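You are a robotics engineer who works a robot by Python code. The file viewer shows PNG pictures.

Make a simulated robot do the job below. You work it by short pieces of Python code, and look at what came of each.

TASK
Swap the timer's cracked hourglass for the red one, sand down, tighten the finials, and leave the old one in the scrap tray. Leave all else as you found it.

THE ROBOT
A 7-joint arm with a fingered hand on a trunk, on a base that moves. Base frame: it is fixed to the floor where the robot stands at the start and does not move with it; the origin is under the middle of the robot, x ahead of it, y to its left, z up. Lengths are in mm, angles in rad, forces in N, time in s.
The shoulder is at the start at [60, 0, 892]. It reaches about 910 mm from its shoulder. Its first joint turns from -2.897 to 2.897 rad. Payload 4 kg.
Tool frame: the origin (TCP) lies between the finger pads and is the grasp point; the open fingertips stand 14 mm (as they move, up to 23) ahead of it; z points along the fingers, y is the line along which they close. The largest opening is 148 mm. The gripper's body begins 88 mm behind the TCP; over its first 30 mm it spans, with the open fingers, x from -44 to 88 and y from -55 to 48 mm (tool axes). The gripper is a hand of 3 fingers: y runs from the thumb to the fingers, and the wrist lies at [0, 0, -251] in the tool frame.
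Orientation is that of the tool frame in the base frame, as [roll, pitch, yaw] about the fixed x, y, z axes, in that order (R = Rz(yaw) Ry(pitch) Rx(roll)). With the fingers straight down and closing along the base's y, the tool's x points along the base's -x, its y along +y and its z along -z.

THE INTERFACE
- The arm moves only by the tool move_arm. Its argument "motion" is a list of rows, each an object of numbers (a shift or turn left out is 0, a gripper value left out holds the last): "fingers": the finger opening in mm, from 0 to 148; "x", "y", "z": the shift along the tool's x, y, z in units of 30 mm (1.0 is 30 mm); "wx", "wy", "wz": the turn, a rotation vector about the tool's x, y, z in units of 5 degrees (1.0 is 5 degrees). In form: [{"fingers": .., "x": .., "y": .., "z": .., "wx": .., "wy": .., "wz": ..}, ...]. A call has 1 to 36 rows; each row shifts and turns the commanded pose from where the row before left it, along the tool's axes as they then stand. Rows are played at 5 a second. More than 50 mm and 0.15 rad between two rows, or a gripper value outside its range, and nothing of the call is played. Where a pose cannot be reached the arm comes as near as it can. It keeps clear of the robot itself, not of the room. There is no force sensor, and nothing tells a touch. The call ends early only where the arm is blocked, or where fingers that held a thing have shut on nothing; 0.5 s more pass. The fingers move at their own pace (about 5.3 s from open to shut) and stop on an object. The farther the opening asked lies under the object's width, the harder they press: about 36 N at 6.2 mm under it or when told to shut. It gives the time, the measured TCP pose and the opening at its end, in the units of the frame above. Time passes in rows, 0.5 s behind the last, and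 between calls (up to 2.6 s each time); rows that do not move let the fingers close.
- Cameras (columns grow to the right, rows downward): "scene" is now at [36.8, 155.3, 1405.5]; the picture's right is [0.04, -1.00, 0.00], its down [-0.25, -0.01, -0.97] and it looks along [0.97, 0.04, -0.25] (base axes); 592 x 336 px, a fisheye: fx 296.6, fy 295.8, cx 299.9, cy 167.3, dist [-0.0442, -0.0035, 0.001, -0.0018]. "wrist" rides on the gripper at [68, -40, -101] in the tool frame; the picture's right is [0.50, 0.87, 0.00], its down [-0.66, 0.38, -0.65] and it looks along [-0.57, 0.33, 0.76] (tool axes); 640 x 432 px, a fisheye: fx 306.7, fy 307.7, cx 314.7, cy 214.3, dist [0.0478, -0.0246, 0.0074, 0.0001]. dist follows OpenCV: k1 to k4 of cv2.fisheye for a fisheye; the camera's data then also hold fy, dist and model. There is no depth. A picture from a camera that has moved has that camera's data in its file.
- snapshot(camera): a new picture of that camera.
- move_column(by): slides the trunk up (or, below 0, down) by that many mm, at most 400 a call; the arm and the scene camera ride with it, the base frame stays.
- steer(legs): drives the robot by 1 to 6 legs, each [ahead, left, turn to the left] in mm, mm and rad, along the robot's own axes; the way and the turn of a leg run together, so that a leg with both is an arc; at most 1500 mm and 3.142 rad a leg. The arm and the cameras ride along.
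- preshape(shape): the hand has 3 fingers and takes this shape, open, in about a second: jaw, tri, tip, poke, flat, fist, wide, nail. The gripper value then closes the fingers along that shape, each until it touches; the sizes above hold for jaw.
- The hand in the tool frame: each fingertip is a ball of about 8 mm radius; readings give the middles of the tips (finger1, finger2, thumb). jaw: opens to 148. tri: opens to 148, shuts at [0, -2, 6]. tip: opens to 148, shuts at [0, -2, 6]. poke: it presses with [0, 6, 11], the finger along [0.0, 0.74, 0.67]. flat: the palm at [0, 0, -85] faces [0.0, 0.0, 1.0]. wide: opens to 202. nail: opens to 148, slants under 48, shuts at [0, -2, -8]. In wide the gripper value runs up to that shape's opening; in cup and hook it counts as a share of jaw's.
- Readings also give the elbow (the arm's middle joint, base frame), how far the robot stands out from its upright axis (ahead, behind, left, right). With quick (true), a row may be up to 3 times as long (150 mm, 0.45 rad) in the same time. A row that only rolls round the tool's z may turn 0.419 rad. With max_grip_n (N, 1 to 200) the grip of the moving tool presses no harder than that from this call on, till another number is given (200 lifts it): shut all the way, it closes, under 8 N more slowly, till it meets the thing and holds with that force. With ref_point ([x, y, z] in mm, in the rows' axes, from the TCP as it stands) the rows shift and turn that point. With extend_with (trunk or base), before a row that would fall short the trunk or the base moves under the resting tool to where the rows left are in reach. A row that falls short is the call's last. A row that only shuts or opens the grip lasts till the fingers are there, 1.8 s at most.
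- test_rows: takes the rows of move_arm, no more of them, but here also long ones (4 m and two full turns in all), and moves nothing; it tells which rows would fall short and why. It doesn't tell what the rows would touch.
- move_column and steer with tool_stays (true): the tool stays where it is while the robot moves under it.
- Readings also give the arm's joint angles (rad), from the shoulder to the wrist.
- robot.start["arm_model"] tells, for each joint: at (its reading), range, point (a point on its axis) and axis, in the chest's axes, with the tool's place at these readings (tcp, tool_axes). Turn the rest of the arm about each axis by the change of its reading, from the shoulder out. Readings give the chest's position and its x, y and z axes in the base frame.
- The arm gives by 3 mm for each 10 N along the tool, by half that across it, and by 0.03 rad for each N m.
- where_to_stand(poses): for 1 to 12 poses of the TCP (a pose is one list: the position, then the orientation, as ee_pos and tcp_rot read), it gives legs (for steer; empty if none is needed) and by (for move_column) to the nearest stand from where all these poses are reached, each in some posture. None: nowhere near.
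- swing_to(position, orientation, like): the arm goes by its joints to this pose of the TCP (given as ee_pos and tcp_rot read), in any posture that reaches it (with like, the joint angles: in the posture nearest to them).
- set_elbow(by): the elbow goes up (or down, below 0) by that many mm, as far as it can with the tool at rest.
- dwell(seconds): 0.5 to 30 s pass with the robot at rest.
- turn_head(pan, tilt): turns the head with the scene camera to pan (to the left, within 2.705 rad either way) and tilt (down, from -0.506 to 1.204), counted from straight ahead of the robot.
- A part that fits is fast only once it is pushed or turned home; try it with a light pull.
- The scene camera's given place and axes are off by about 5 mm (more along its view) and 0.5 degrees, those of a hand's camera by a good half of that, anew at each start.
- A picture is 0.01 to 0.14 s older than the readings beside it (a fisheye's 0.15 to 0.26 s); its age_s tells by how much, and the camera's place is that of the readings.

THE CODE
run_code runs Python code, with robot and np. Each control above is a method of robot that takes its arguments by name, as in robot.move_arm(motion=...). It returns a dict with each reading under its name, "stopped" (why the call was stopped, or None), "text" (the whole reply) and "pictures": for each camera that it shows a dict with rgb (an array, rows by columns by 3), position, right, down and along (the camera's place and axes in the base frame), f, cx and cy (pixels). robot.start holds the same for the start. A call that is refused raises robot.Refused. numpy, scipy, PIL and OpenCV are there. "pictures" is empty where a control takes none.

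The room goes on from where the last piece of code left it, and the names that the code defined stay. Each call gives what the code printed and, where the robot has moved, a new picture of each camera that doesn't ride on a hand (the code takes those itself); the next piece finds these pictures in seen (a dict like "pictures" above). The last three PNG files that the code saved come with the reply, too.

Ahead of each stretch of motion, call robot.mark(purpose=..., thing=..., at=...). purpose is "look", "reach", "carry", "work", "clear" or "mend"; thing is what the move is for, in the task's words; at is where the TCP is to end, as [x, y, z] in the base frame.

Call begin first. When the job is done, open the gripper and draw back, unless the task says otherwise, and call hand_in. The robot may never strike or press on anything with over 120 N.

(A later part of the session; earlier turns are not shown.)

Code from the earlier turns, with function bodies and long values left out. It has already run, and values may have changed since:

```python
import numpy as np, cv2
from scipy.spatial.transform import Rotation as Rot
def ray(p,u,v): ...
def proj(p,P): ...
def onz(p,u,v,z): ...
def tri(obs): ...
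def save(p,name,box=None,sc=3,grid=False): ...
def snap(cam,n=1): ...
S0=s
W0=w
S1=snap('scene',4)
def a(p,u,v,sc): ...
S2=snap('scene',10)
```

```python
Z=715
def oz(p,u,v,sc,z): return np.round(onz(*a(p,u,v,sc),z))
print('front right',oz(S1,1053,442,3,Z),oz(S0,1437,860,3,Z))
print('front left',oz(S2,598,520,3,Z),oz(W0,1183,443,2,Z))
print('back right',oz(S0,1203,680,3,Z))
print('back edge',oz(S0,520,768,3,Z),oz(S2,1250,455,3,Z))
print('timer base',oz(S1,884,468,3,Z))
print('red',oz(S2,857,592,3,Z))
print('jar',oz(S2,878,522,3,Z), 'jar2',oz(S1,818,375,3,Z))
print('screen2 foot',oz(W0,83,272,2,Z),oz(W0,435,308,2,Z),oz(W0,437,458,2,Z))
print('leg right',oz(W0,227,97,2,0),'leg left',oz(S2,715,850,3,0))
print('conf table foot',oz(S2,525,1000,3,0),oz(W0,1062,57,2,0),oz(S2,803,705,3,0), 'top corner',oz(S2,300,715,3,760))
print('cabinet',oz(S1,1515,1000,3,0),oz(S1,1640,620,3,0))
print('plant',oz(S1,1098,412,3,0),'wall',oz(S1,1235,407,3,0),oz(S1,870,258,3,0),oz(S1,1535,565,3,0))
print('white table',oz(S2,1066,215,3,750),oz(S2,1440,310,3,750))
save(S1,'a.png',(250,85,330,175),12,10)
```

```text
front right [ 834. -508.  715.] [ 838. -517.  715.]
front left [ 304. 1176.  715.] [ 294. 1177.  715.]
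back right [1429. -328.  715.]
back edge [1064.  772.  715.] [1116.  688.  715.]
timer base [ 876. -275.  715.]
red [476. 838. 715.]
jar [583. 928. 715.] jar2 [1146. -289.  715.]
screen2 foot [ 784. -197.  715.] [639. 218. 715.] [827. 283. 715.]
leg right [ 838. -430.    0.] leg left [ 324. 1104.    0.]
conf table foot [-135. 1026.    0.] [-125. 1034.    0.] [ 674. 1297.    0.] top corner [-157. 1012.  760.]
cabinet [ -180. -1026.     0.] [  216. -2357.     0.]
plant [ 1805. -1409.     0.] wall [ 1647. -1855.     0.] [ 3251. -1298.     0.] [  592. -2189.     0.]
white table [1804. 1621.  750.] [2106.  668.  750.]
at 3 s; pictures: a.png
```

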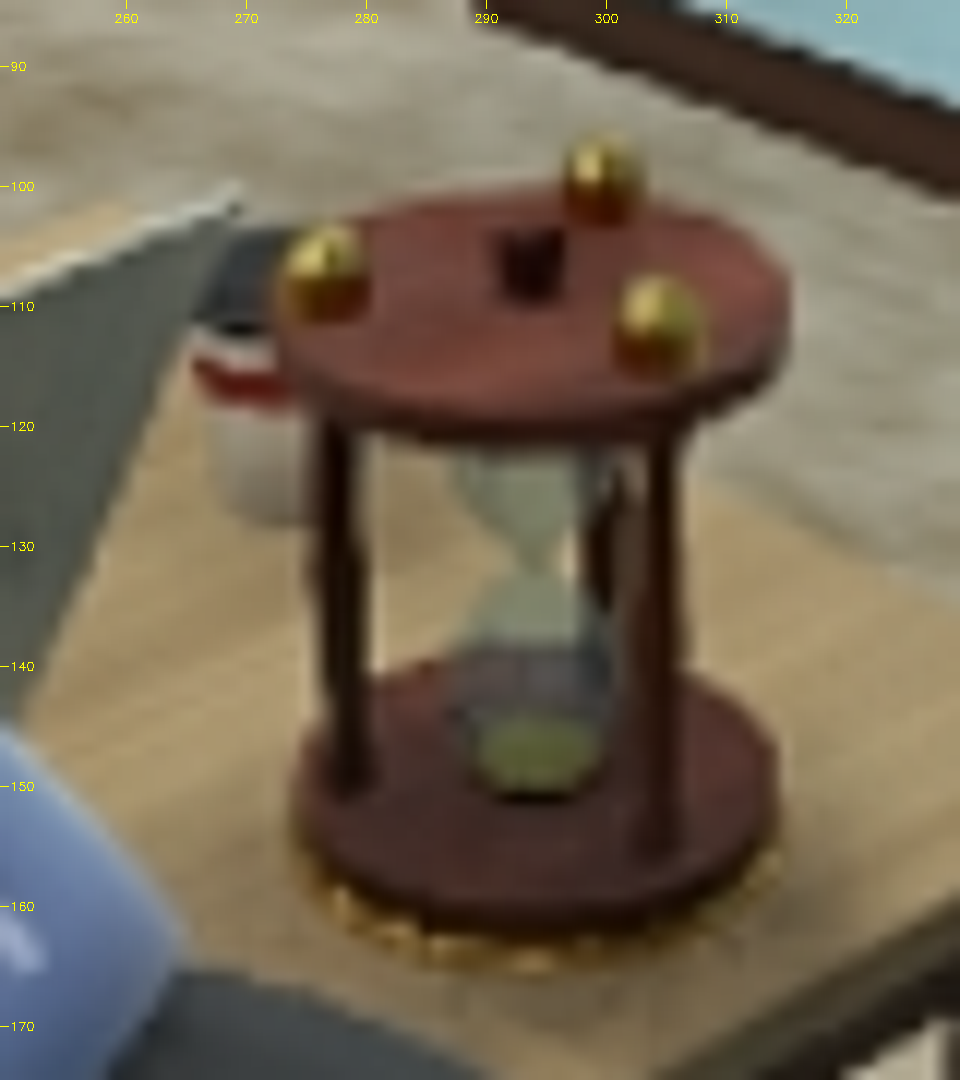

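```python
robot.mark(purpose='look',thing='scrap tray',at=[376,279,1313])
r=robot.move_column(by=200); print(r['text'])
S3=snap('scene',6); W3=snap('wrist',6)
save(S3,'s.png'); save(W3,'w.png',sc=2.5)
```

```text
clock: 6.1
ee_pos: [375.9, 280.1, 1312.3]
tcp_rot: [-3.138, 0.001, 3.141]
width: 147.6
shape: jaw
fingertips: [[71.6, 40.5, 6.3], [-71.1, 40.3, 5.6], [-0.1, -81.7, 6.3]]
joint angles: [-0.55, 0.325, 0.291, 0.845, -0.099, 1.984, -0.784]
elbow: [172.4, 83.0, 1399.9]
trunk travel left (down, up): [-527.0, 63.0]
robot x, y, heading: [-0.6, 2.5, -0.0]
stands out: [458.0, 285.0, 333.0, 261.0]
chest position: [-0.5, 0.2, 1092.5]
chest axes: [[1.0, 0.0, -0.0001], [0.0, 1.0, -0.0002], [0.0001, 0.0002, 1.0]]
head pan, tilt: [0.852, 0.6]
at 6 s; pictures: scene, s.png, w.png
```

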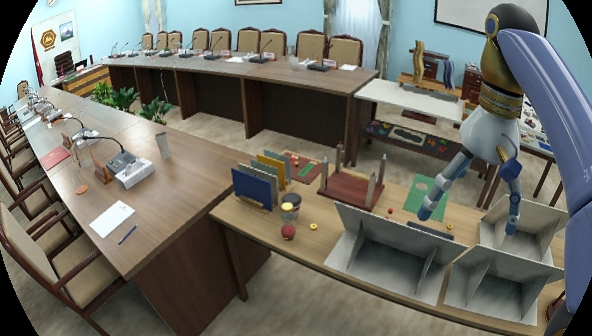

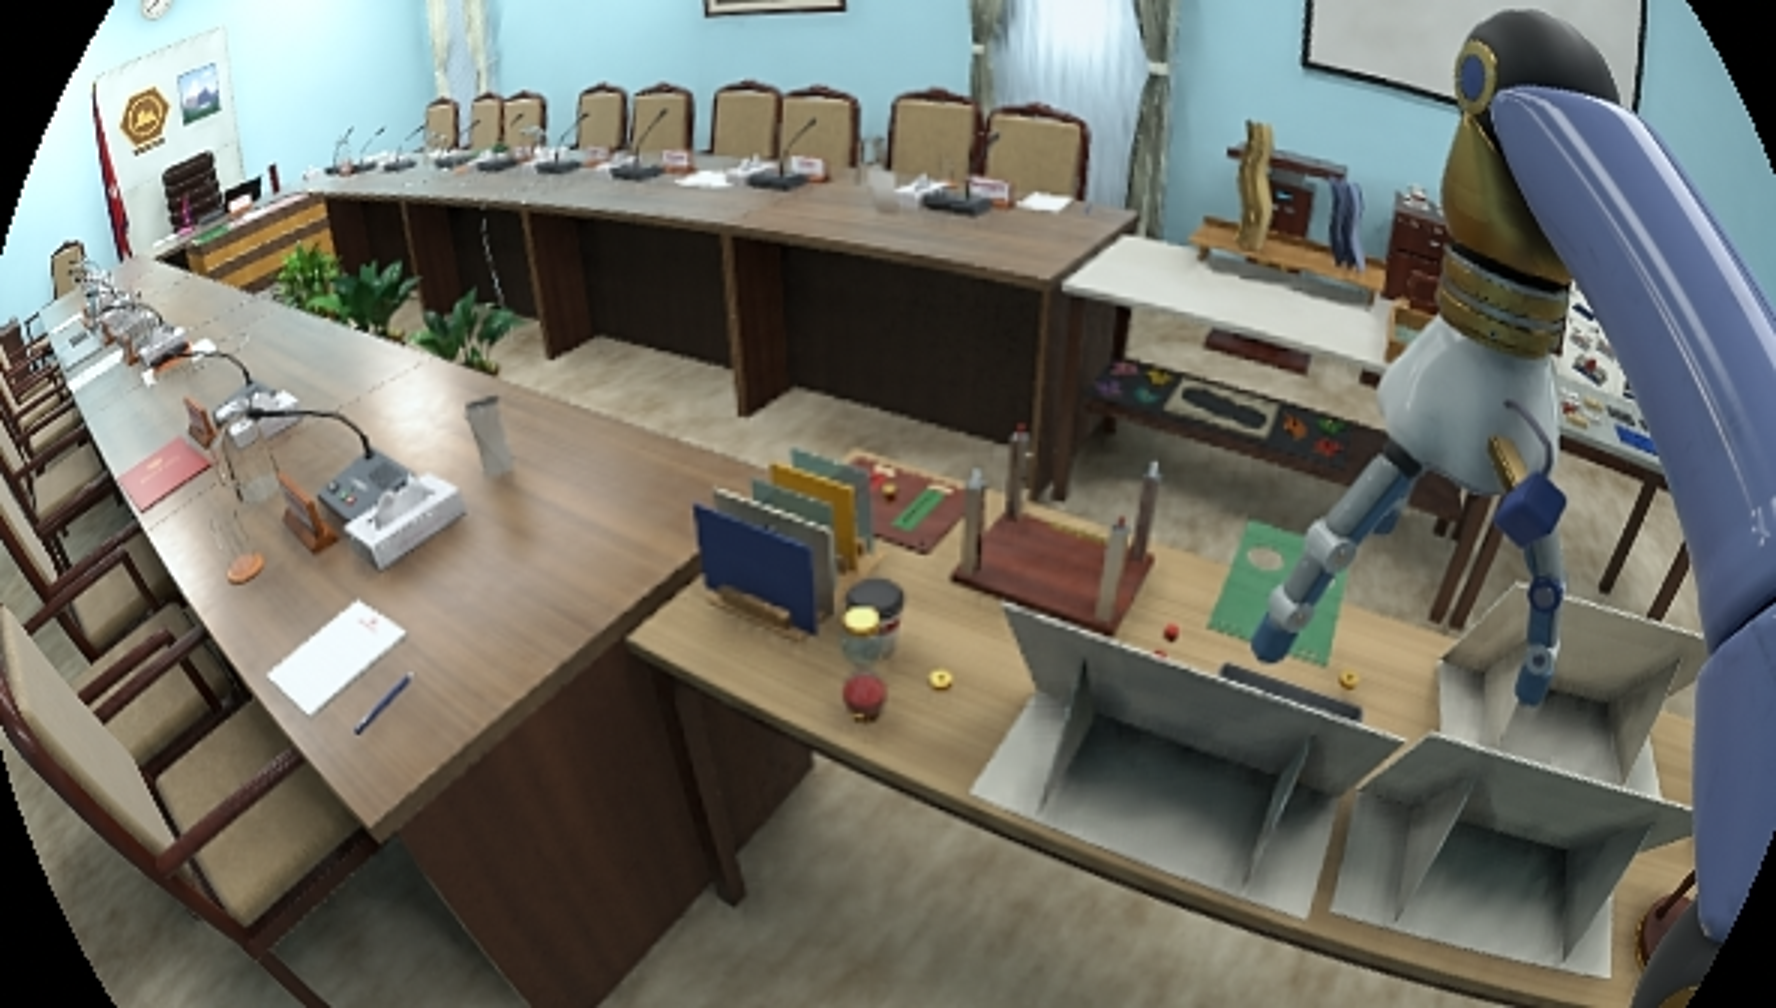

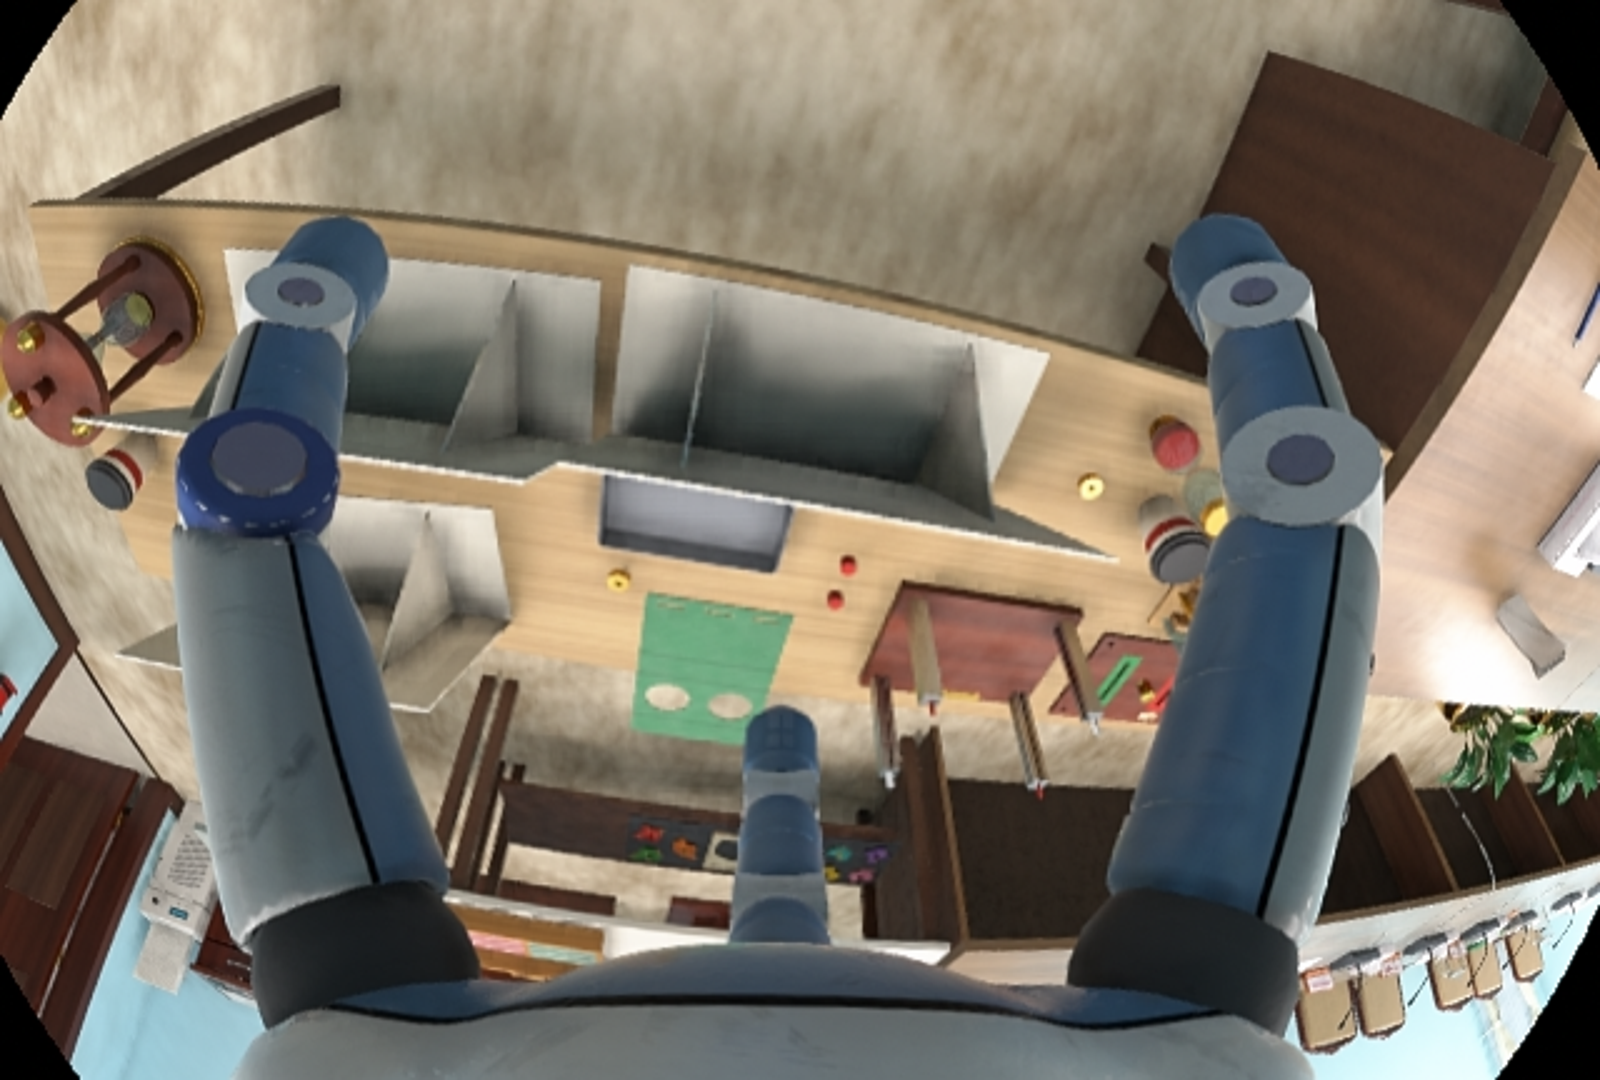

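```python
save(W3,'a.png',(0,70,130,220),8,10);save(W3,'b.png',(190,90,520,310),5,20);save(S3,'c.png',(310,170,592,336),6,20)
print('nut',tri([a(W0,919,490,2),a(S0,338,963,3),a(S2,944,555,3),a(S3,941,679,3),a(W3,1090,486,2.5)]))
print('FR corner',tri([a(W3,29,205,2.5),a(S1,1053,442,3),a(S0,1437,860,3)]))
print('FL corner',tri([a(S2,598,520,3),a(W0,1183,443,2),a(S3,627,636,3)]))
print('b1 foot L',tri([a(W0,892,377,2),a(S1,183,935,3),a(W3,1050,353,2.5),a(S2,981,671,3),a(S3,971,794,3)]))
print('b1 foot R',tri([a(W0,465,294,2),a(S1,511,748,3),a(W3,629,267,2.5),a(S2,1376,812,3),a(S3,1308,918,3)]))
print('b2 foot R',tri([a(W0,83,272,2),a(W3,225,250,2.5),a(S3,1609,977,3)]))
print('b2 top R',tri([a(S0,1250,700,3),a(S1,808,307,3),a(W3,72,420,2.5)]))
print('b2 top L',tri([a(W0,346,575,2),a(W3,525,481,2.5),a(S3,1431,733,3)]))
print('b1 top R',tri([a(W0,380,564,2),a(W3,556,463,2.5),a(S3,1403,740,3)]))
print('b1 top L',tri([a(S0,326,828,3),a(W3,1118,559,2.5),a(S3,1002,603,3),a(S2,1014,422,3)]))
print('fin L',tri([a(S0,1263,717,3),a(S1,830,324,3),a(W3,82,428,2.5)]))
print('fin F',tri([a(S0,1340,745,3),a(S1,914,337,3),a(W3,30,338,2.5)]))
print('fin B',tri([a(S0,1329,703,3),a(S1,900,301,3),a(W3,16,408,2.5)]))
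```

```text
nut (array([569.83026599, 794.23779955, 739.95936601]), [array([-0.1,  0.2]), array([ 0.7, -1.7]), array([-0.1,  1.4]), array([-0.7,  0.2]), array([0.9, 0. ])])
FR corner (array([ 820.57152607, -500.1092607 ,  727.98774717]), [array([ 0.1, -0.1]), array([ 0.4, -0.6]), array([-0.5,  0.5])])
FL corner (array([ 294.06047723, 1145.75407002,  733.13719018]), [array([0.1, 0.5]), array([0.3, 0.4]), array([-0. , -0.2])])
b1 foot L (array([466.51894556, 635.07485464, 742.11088072]), [array([ 0.4, -0.6]), array([ 0.7, -3. ]), array([ 0.5, -0.7]), array([-1. ,  0.8]), array([-1.2, -0.5])])
b1 foot R (array([596.88007412, 237.97837094, 741.98614941]), [array([-0.9,  0.6]), array([ 0.6, -3.8]), array([-0. , -0.9]), array([-1.4,  1. ]), array([-2.1,  0.5])])
b2 foot R (array([ 766.31975187, -177.88584481,  739.54166329]), [array([-0.8,  1.8]), array([-1.1,  0.5]), array([-1.4,  1.4])])
b2 top R (array([ 802.15157394, -162.90311472,  999.52697339]), [array([-0.8,  0.4]), array([ 1. , -1.2]), array([ 0.9, -0.5])])
b2 top L (array([ 665.40876129,  233.45854015, 1000.99726381]), [array([-1.6,  0.9]), array([-1.4,  1. ]), array([-1.6,  0.8])])
b1 top R (array([ 638.59272267,  251.31114741, 1000.71705496]), [array([-1.7,  0.7]), array([0.5, 1.1]), array([-0.6,  0.9])])
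b1 top L (array([ 506.96856084,  651.28803251, 1000.64532192]), [array([ 1.1, -2. ]), array([1., 0.]), array([-1. ,  0.3]), array([-0.1,  1.5])])
fin L (array([ 893.17304818, -220.6814243 ,  928.08336737]), [array([-1. ,  0.4]), array([ 1. , -0.9]), array([ 0.4, -0.3])])
fin F (array([ 808.72302277, -286.03177217,  932.48775844]), [array([-1.2,  0.5]), array([ 0.8, -0.4]), array([-0.4, -0. ])])
fin B (array([ 905.26058687, -314.57088026,  934.42581902]), [array([-0.4,  0.4]), array([ 0.6, -1. ]), array([ 0.7, -0.3])])
at 6 s; pictures: a.png, b.png, c.png
```

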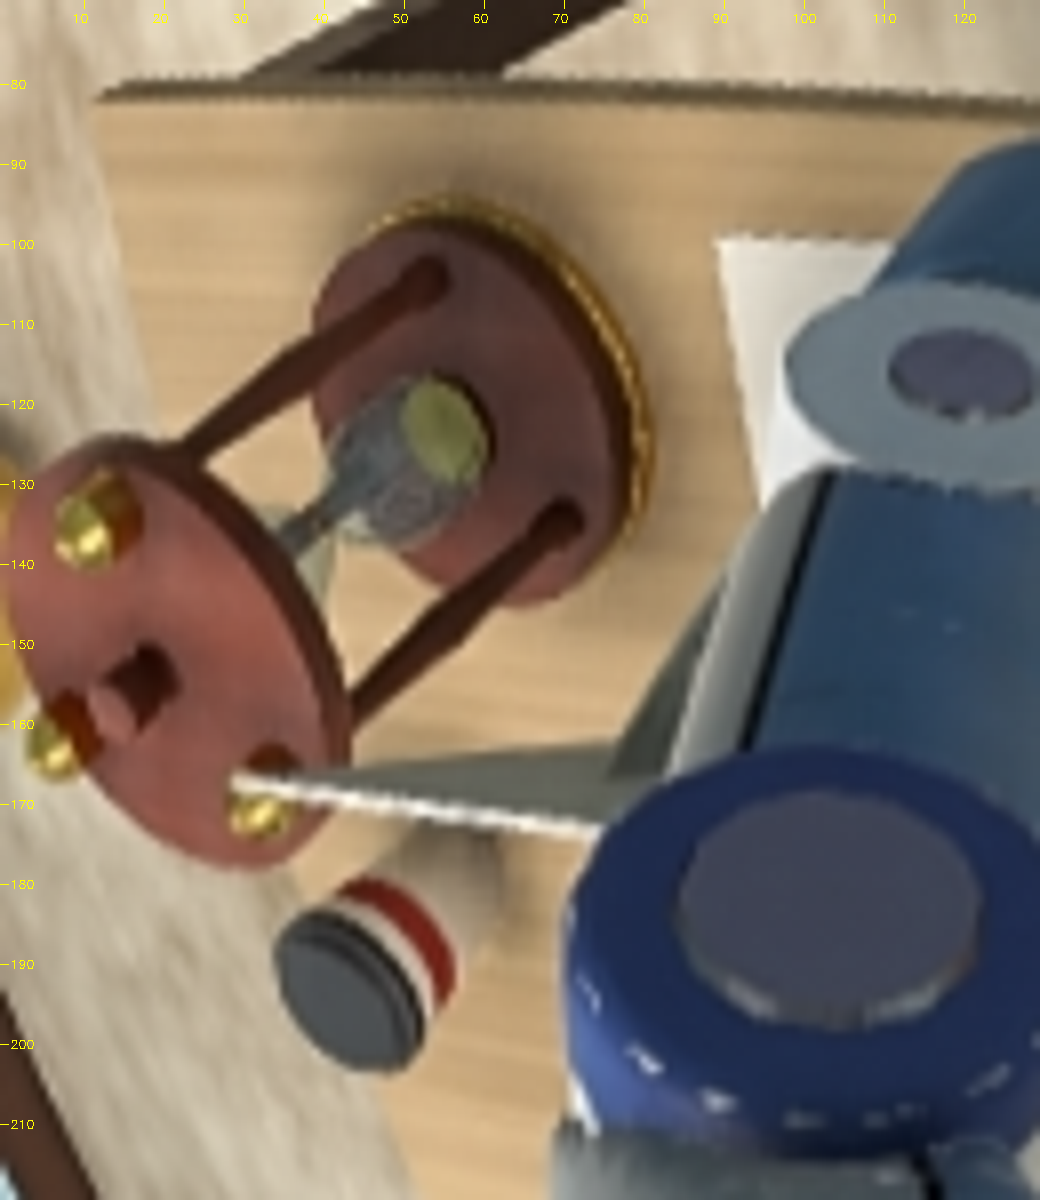

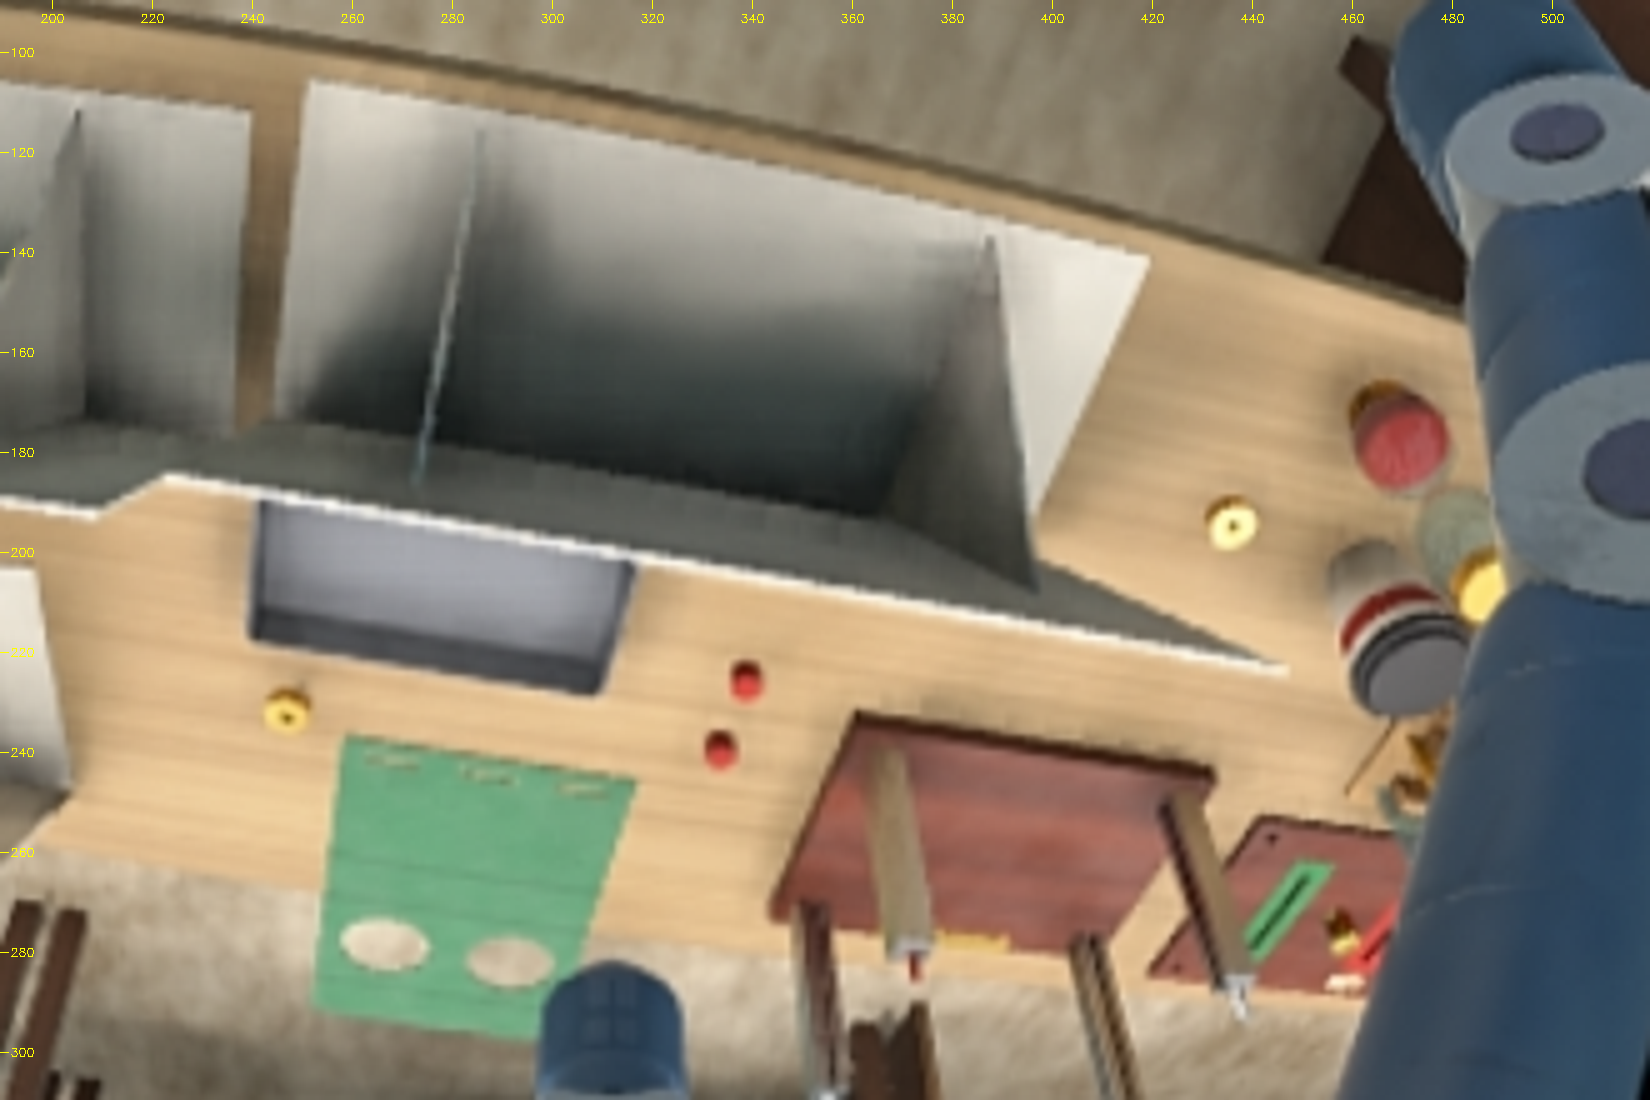

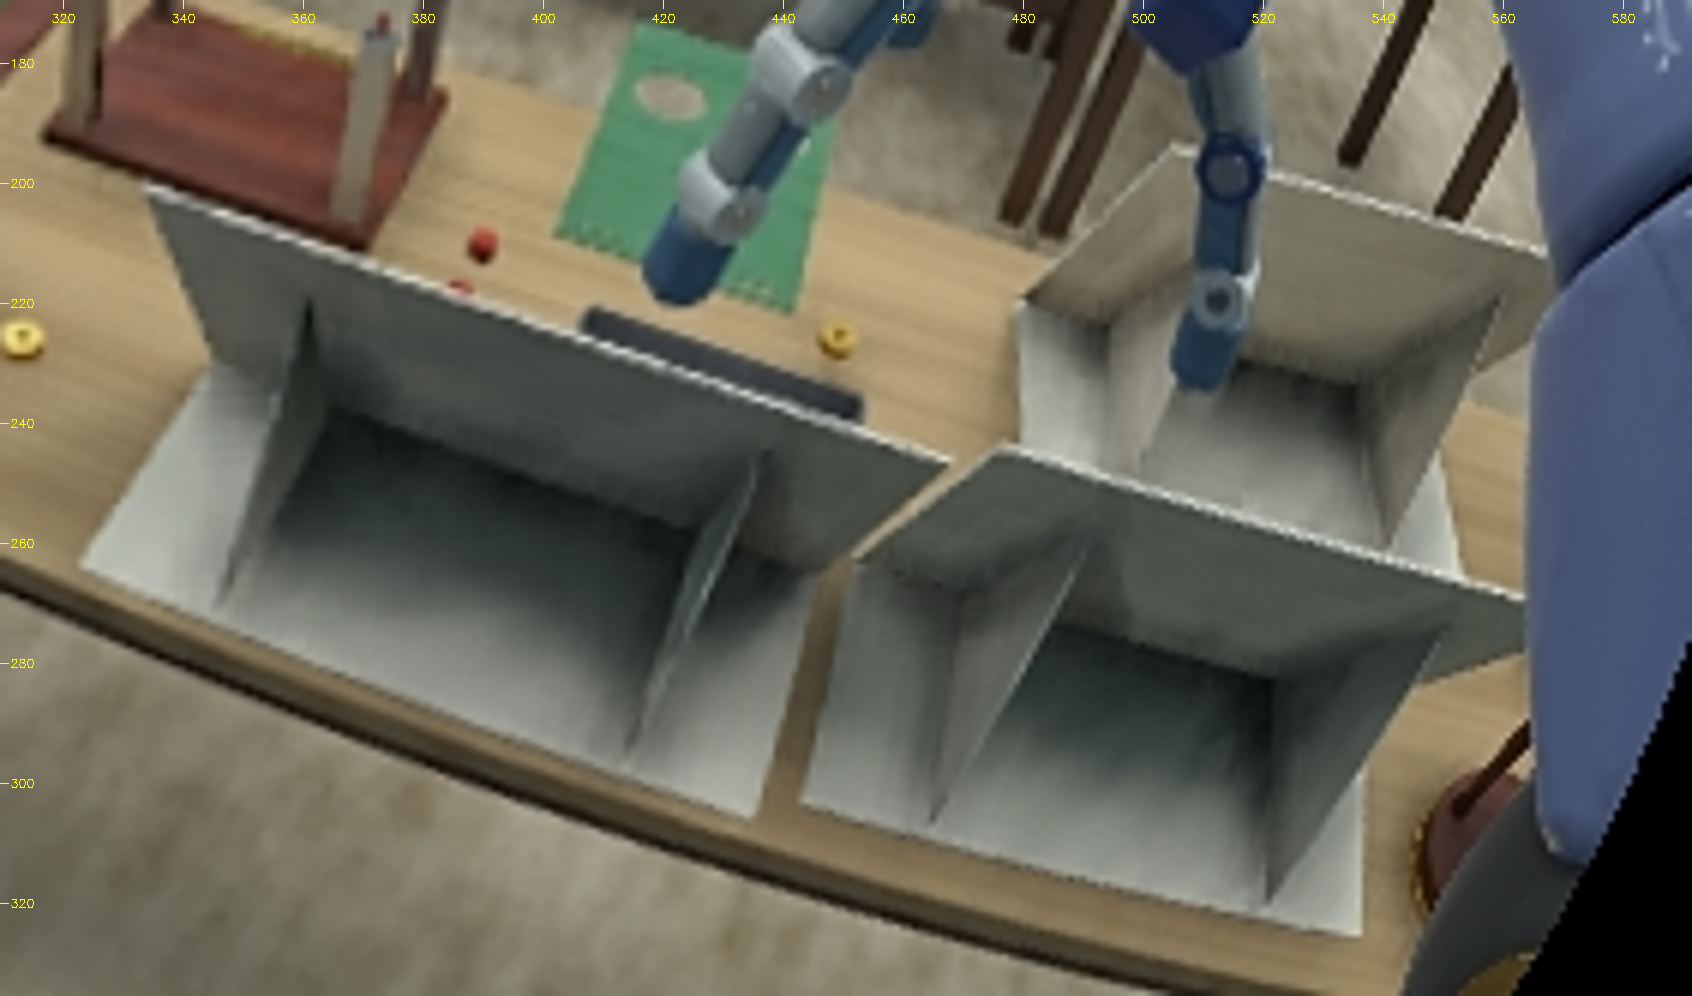

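```python
O=np.array([820.,-499]); HD=0.3096
ed=np.array([np.cos(HD),np.sin(HD)]); es=np.array([-np.sin(HD),np.cos(HD)])
def T2B(d,s,z=None):
    p=O+d*ed+s*es
    return p if z is None else np.r_[p,z]
def B2T(P):
    q=np.array(P[:2])-O; return np.round(np.r_[q@ed,q@es,P[2:]],1)
def leg(cur,tgt):
    th=tgt[2]-cur[2]; c,s_=np.cos(cur[2]),np.sin(cur[2])
    dl=np.array([[c,s_],[-s_,c]])@(np.array(tgt[:2])-cur[:2])
    if abs(th)>1e-4:
        V=np.array([[np.sin(th),-(1-np.cos(th))],[1-np.cos(th),np.sin(th)]])/th
        dl=np.linalg.solve(V,dl)
    return [float(dl[0]),float(dl[1]),float(th)]
for nm,(u,v),z in [('tray far R',(239.5,217.5),762),('tray far L',(309.5,228.5),762),('tray floor far R',(242.5,211),735),('tray floor far L',(309,221),735),('red',(466.5,172),735),('jar2',(57,178),732)]:
    print(nm,B2T(onz(W3,u,v,z)))
tg=np.r_[T2B(-385,69),HD]
L=leg(np.array(r['robot x, y, heading']),tg); print(tg,L)
robot.mark(purpose='reach',thing='finial',at=[float(x) for x in T2B(-9,348,1312)])
r=robot.steer(legs=[L]); print(r['text'])
r=robot.turn_head(pan=0.0,tilt=0.9)
S4=snap('scene',6); W4=snap('wrist',6)
save(S4,'s.png'); save(W4,'w.png',sc=2.5)
```

```text
tray far R [343.8 769.4 762. ]
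tray far L [342.6 975.1 762. ]
tray floor far R [341.4 773.2 735. ]
tray floor far L [338.  972.3 735. ]
red [  65.9 1365.9  735. ]
jar2 [338.1 109.4 732. ]
[ 4.32281866e+02 -5.50581476e+02  3.09600000e-01] [343.8015953557759, -615.6666768121512, 0.3096]
clock: 10.1
ee_pos: [704.0, -167.5, 1312.5]
tcp_rot: [-3.14, 0.0, -2.822]
width: 147.6
shape: jaw
fingertips: [[71.6, 40.5, 6.3], [-71.1, 40.3, 5.6], [-0.1, -81.7, 6.3]]
joint angles: [-0.552, 0.325, 0.291, 0.843, -0.099, 1.986, -0.784]
elbow: [576.4, -419.5, 1402.0]
trunk travel left (down, up): [-527.0, 63.0]
robot x, y, heading: [436.3, -553.7, 0.321]
stands out: [458.0, 348.0, 333.0, 317.0]
chest position: [434.5, -550.8, 1092.2]
chest axes: [[0.9492, 0.3148, 0.0], [-0.3148, 0.9492, -0.0003], [-0.0001, 0.0003, 1.0]]
head pan, tilt: [0.852, 0.6]
at 12 s; pictures: scene, s.png, w.png
```

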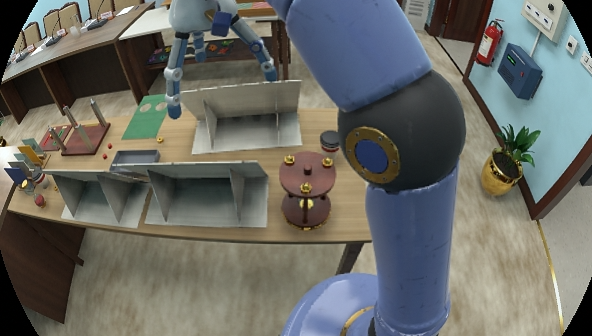

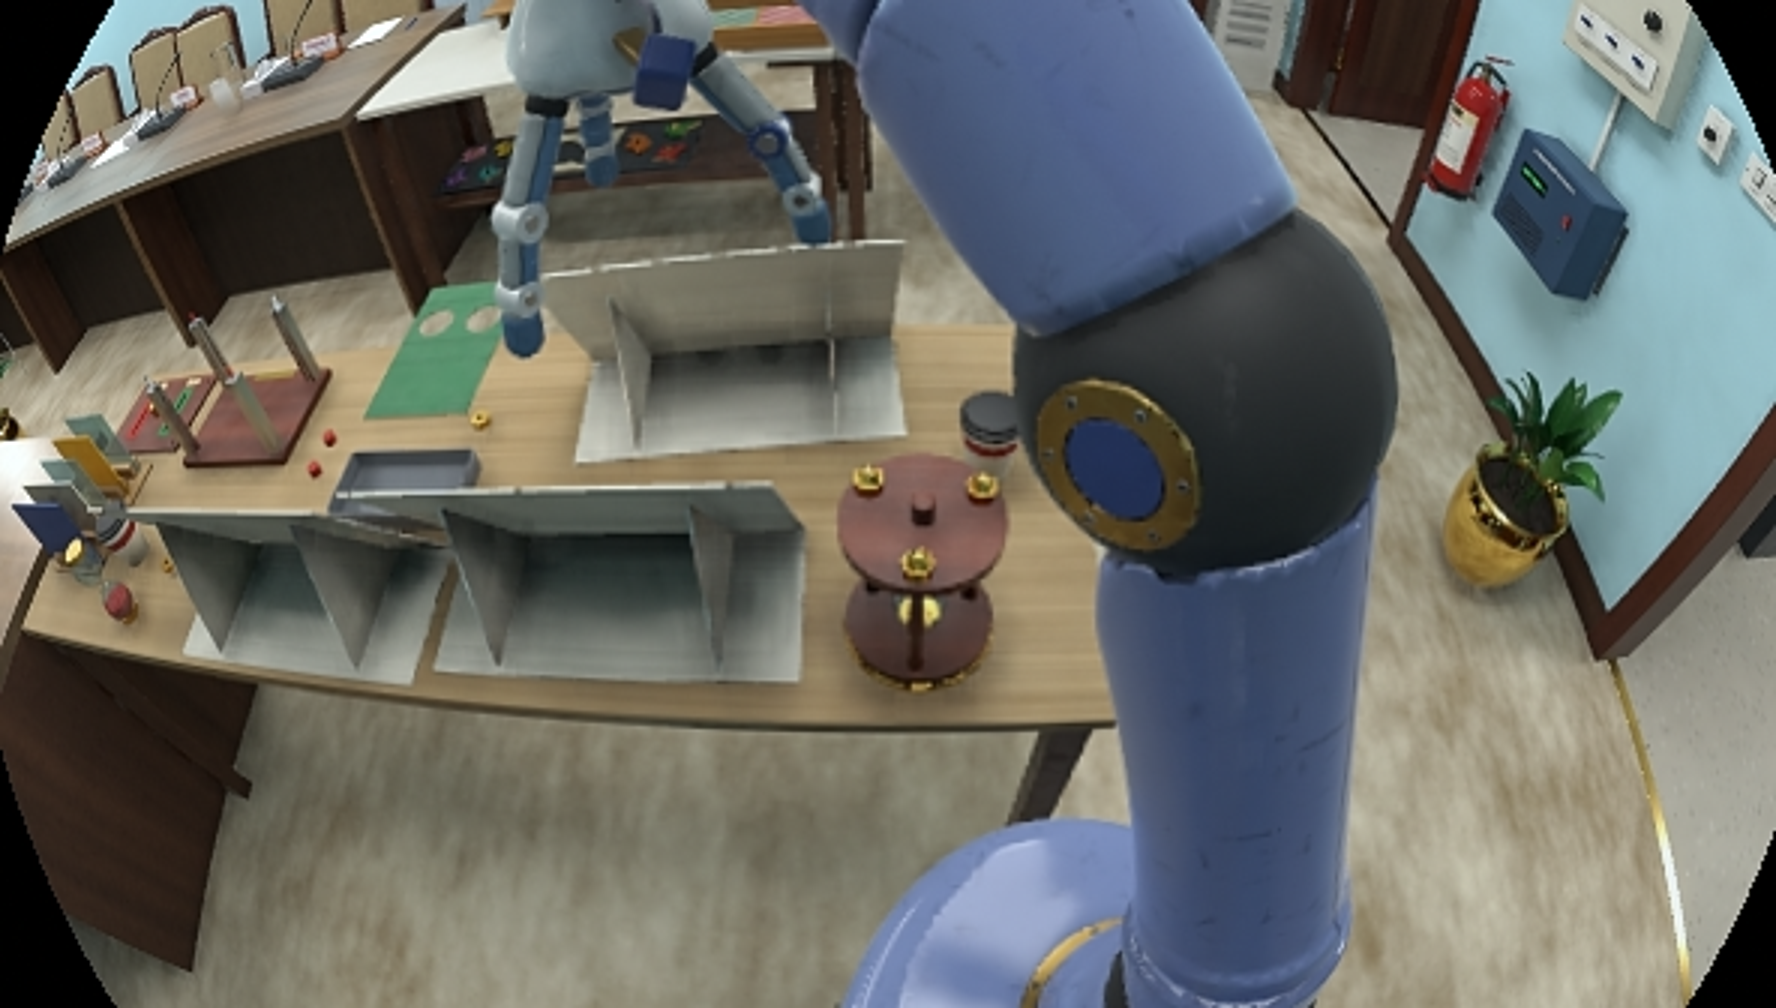

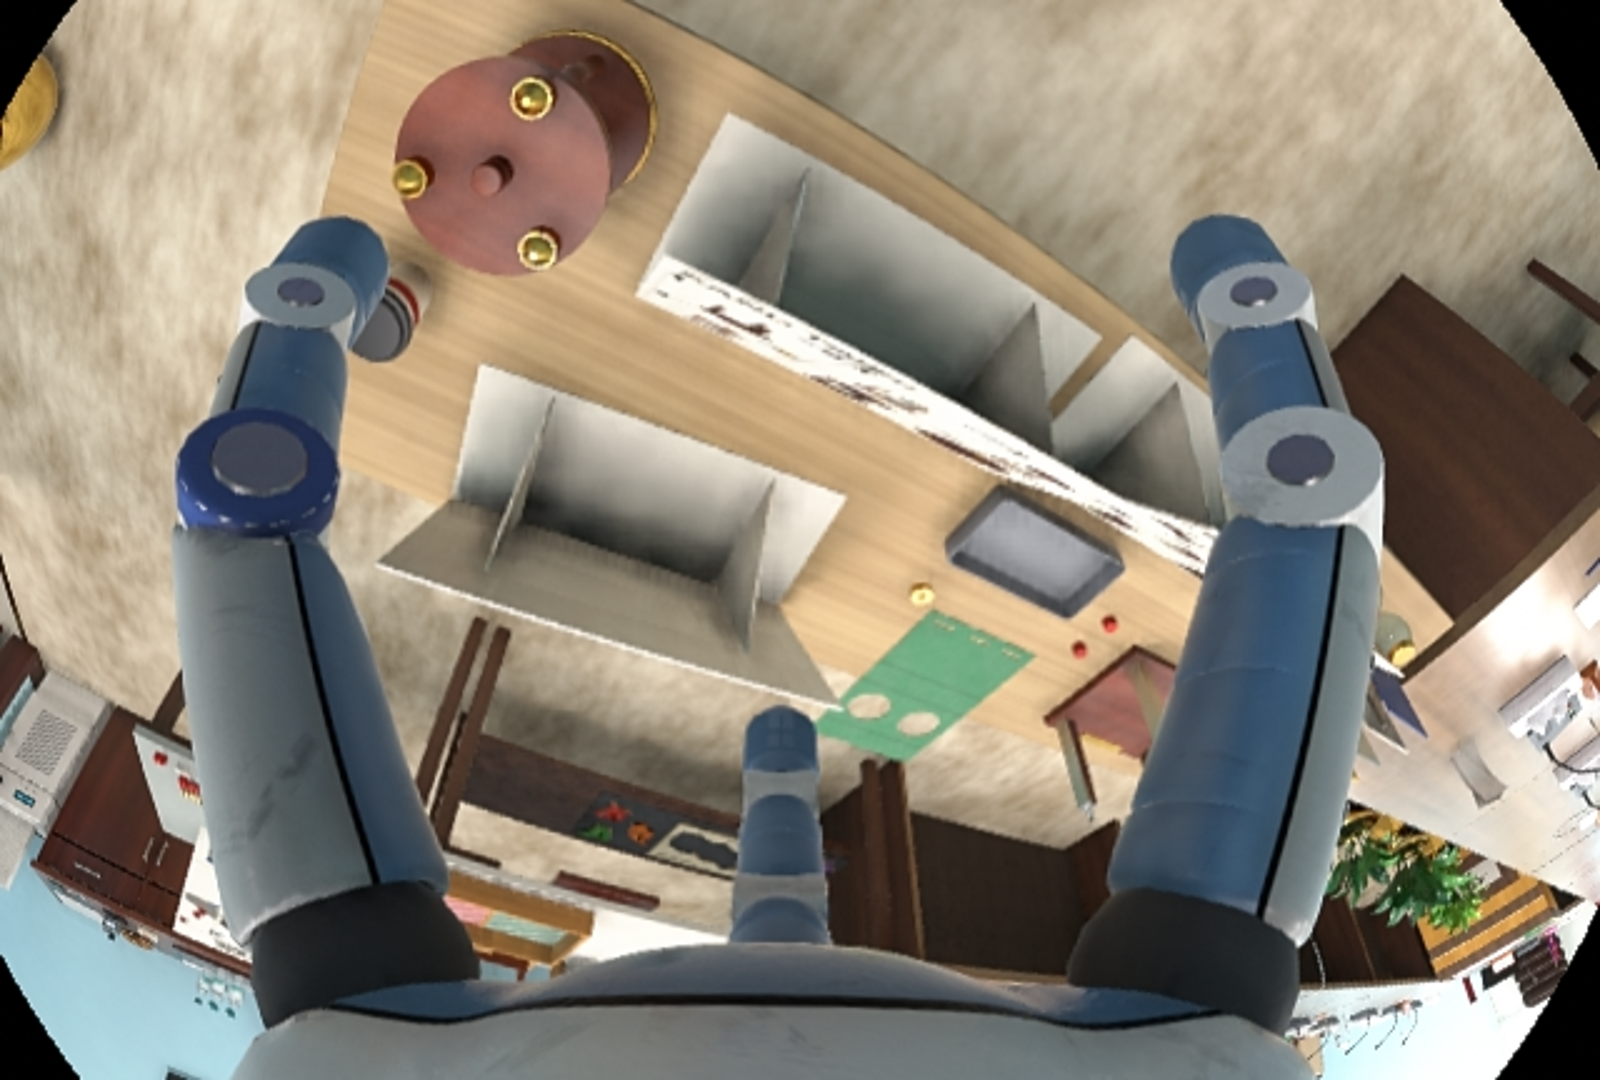

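```python
S4=snap('scene',12); W4=snap('wrist',12)
save(W4,'a.png',(145,0,275,120),9,10);save(S4,'b.png',(265,125,350,240),10,10)
print(W4['position'],S4['position'])
```

```text
[ 651.7 -227.1 1412.8] [ 404.  -402.4 1547.4]
at 12 s; pictures: a.png, b.png
```

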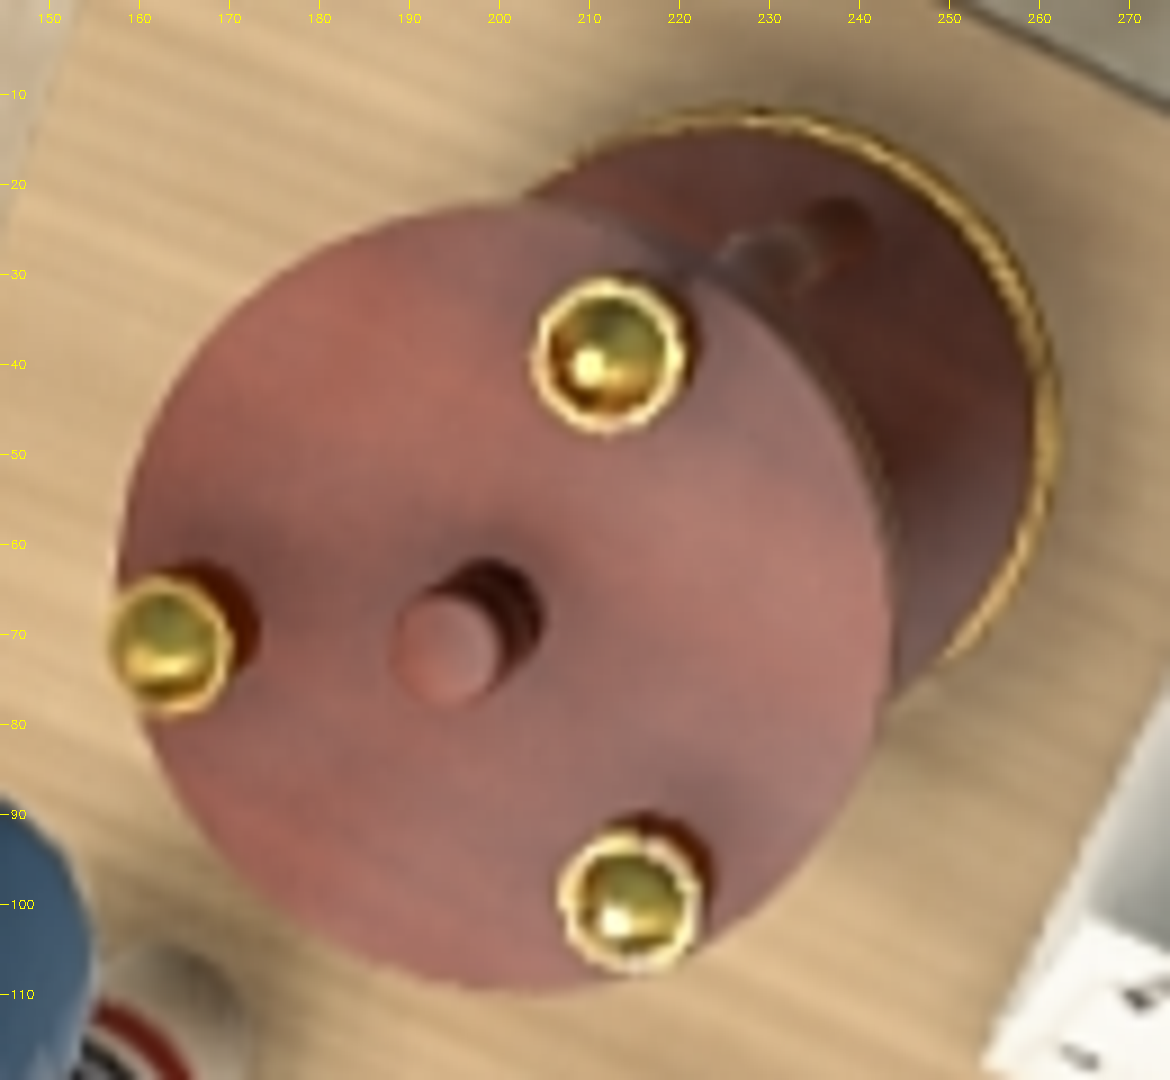

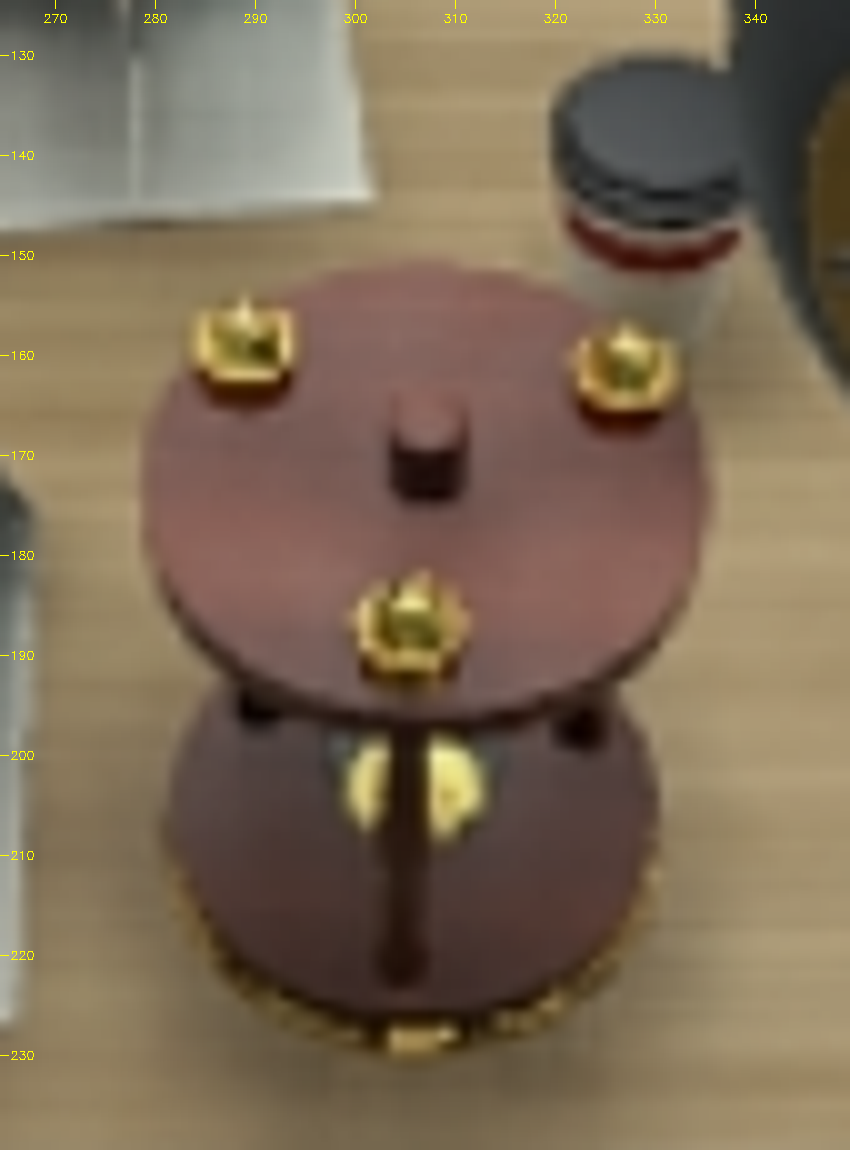

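```python
fin={}
for k,wv,sv in [('F',(212.1,39.2),(305.3,187.2)),('B',(163.6,71.3),(326.9,161.8)),('L',(214.6,99.8),(288.9,159)),('K',(194.2,71.6),(307.3,166.3))]:
    X,e=tri([(W4,*wv),(S4,*sv)]); fin[k]=X; print(k,X.round(1),B2T(X),e)
print('knob w/ W3',tri([(W4,194.2,71.6),(W3,13.5,158.3)]))
print('F w/ W3',tri([(W4,212.1,39.2),(W3,11.5,135.3)]))
print('b2 foot',tri([a(W4,730,114,2.5),a(W3,225,250,2.5),a(W0,83,272,2)]),tri([a(W4,730,114,2.5),a(S4,800,680,3)]))
print('b2 top',tri([a(W4,664,257,2.5),a(W3,72,420,2.5)]),tri([a(W4,664,257,2.5),a(S4,772,484,3)]))
print('nut2',tri([a(W4,922,594,2.5),(W3,247,232.5)]))
for nm,uv in [('b3 foot R',(481,365)),('b3 foot L',(847,497)),('b2 bottom R',(636,293)),('edge R1',(381,0)),('edge R2',(322,215)),('front',(627,0)),('front',(1200,385)),('jar',(408,285))]:
    print(nm,B2T(onz(*a(W4,*uv,2.5),733)))
for nm,uv in [('tray',(998,485)),('',(945,553)),('',(1068,619)),('',(1127,563))]:
    print(nm,B2T(onz(*a(W4,*uv,2.5),762)))
AM=robot.start['arm_model']
def fk(q):
    T=np.eye(4); pts=[]
    for i in range(7):
        p=np.array(AM['point'][i]); ax=np.array(AM['axis'][i]); ax=ax/np.linalg.norm(ax)
        pts.append((T@np.r_[p,1])[:3])
        Ri=Rot.from_rotvec(ax*(q[i]-AM['at'][i])).as_matrix(); Ti=np.eye(4);Ti[:3,:3]=Ri;Ti[:3,3]=p-Ri@p
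        T=T@Ti
    return (T@np.r_[AM['tcp'],1])[:3],T[:3,:3]@np.array(AM['tool_axes']).T,pts
print(fk(r['joint angles'])[:2]); print(r['text'])
```

```text
F [ 810.8 -283.1  931.2] [ 57.  208.4 931.2] [array([ 0.5, -0. ]), array([ 0.3, -0.2])]
B [ 907.5 -313.   931.6] [140.  150.5 931.6] [array([ 0.2, -0. ]), array([ 0.1, -0.1])]
L [ 883.7 -213.9  934. ] [147.5 252.1 934. ] [array([ 0.8, -0.1]), array([ 0.4, -0.3])]
K [ 865.7 -270.3  944.9] [113.2 203.9 944.9] [array([0.1, 0. ]), array([ 0., -0.])]
knob w/ W3 (array([ 864.31488474, -270.69864876,  946.54778626]), [array([ 0.1, -0.5]), array([0.1, 0.3])])
F w/ W3 (array([ 809.7481665 , -283.97132137,  933.33987986]), [array([ 0.1, -0.6]), array([0.1, 0.4])])
b2 foot (array([ 763.21241976, -175.00788124,  738.89594177]), [array([ 0.1, -0.7]), array([ 0. , -0.2]), array([0.3, 1. ])]) (array([ 767.06789196, -172.56623205,  723.13099872]), [array([0.1, 0. ]), array([ 0., -0.])])
b2 top (array([ 801.84483366, -162.51453816, 1002.72230845]), [array([ 0.1, -0.5]), array([0.1, 0.3])]) (array([ 804.94887411, -160.48654781,  995.05022866]), [array([0.4, 0.1]), array([ 0.2, -0.1])])
nut2 (array([974.01151781, 383.26187136, 746.11653466]), [array([0., 0.]), array([-0., -0.])])
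b3 foot R [388.1 215.3 733. ]
b3 foot L [344.4 635.5 733. ]
b2 bottom R [239.1 329.  733. ]
edge R1 [ 82.7  -1.  733. ]
edge R2 [302.4   4.2 733. ]
front [-1.000e-01  2.041e+02  7.330e+02]
front [ 12.6 885.2 733. ]
jar [336.1 115.  733. ]
tray [228.1 754.1 762. ]
 [336.4 764.5 762. ]
 [344.2 979.4 762. ]
 [232.6 975.9 762. ]
(array([375.04153104, 279.51985027, 221.20371879]), array([[-9.99998567e-01, -1.65954117e-03, -3.89480186e-04],
       [-1.66009837e-03,  9.99997618e-01,  1.43479611e-03],
       [ 3.87078151e-04,  1.43544063e-03, -9.99998900e-01]]))
clock: 11.7
ee_pos: [703.9, -167.5, 1312.5]
tcp_rot: [-3.14, 0.0, -2.822]
width: 147.6
shape: jaw
fingertips: [[71.6, 40.5, 6.3], [-71.1, 40.3, 5.6], [-0.1, -81.7, 6.3]]
joint angles: [-0.552, 0.325, 0.291, 0.841, -0.099, 1.986, -0.784]
elbow: [573.4, -415.2, 1396.8]
trunk travel left (down, up): [-527.0, 63.0]
robot x, y, heading: [436.0, -553.5, 0.321]
stands out: [458.0, 348.0, 333.0, 316.0]
chest position: [434.3, -550.7, 1092.2]
chest axes: [[0.9492, 0.3147, 0.0], [-0.3147, 0.9492, -0.0001], [0.0, 0.0001, 1.0]]
head pan, tilt: [-0.002, 0.902]
at 12 s; pictures: none, as the robot has not moved
```

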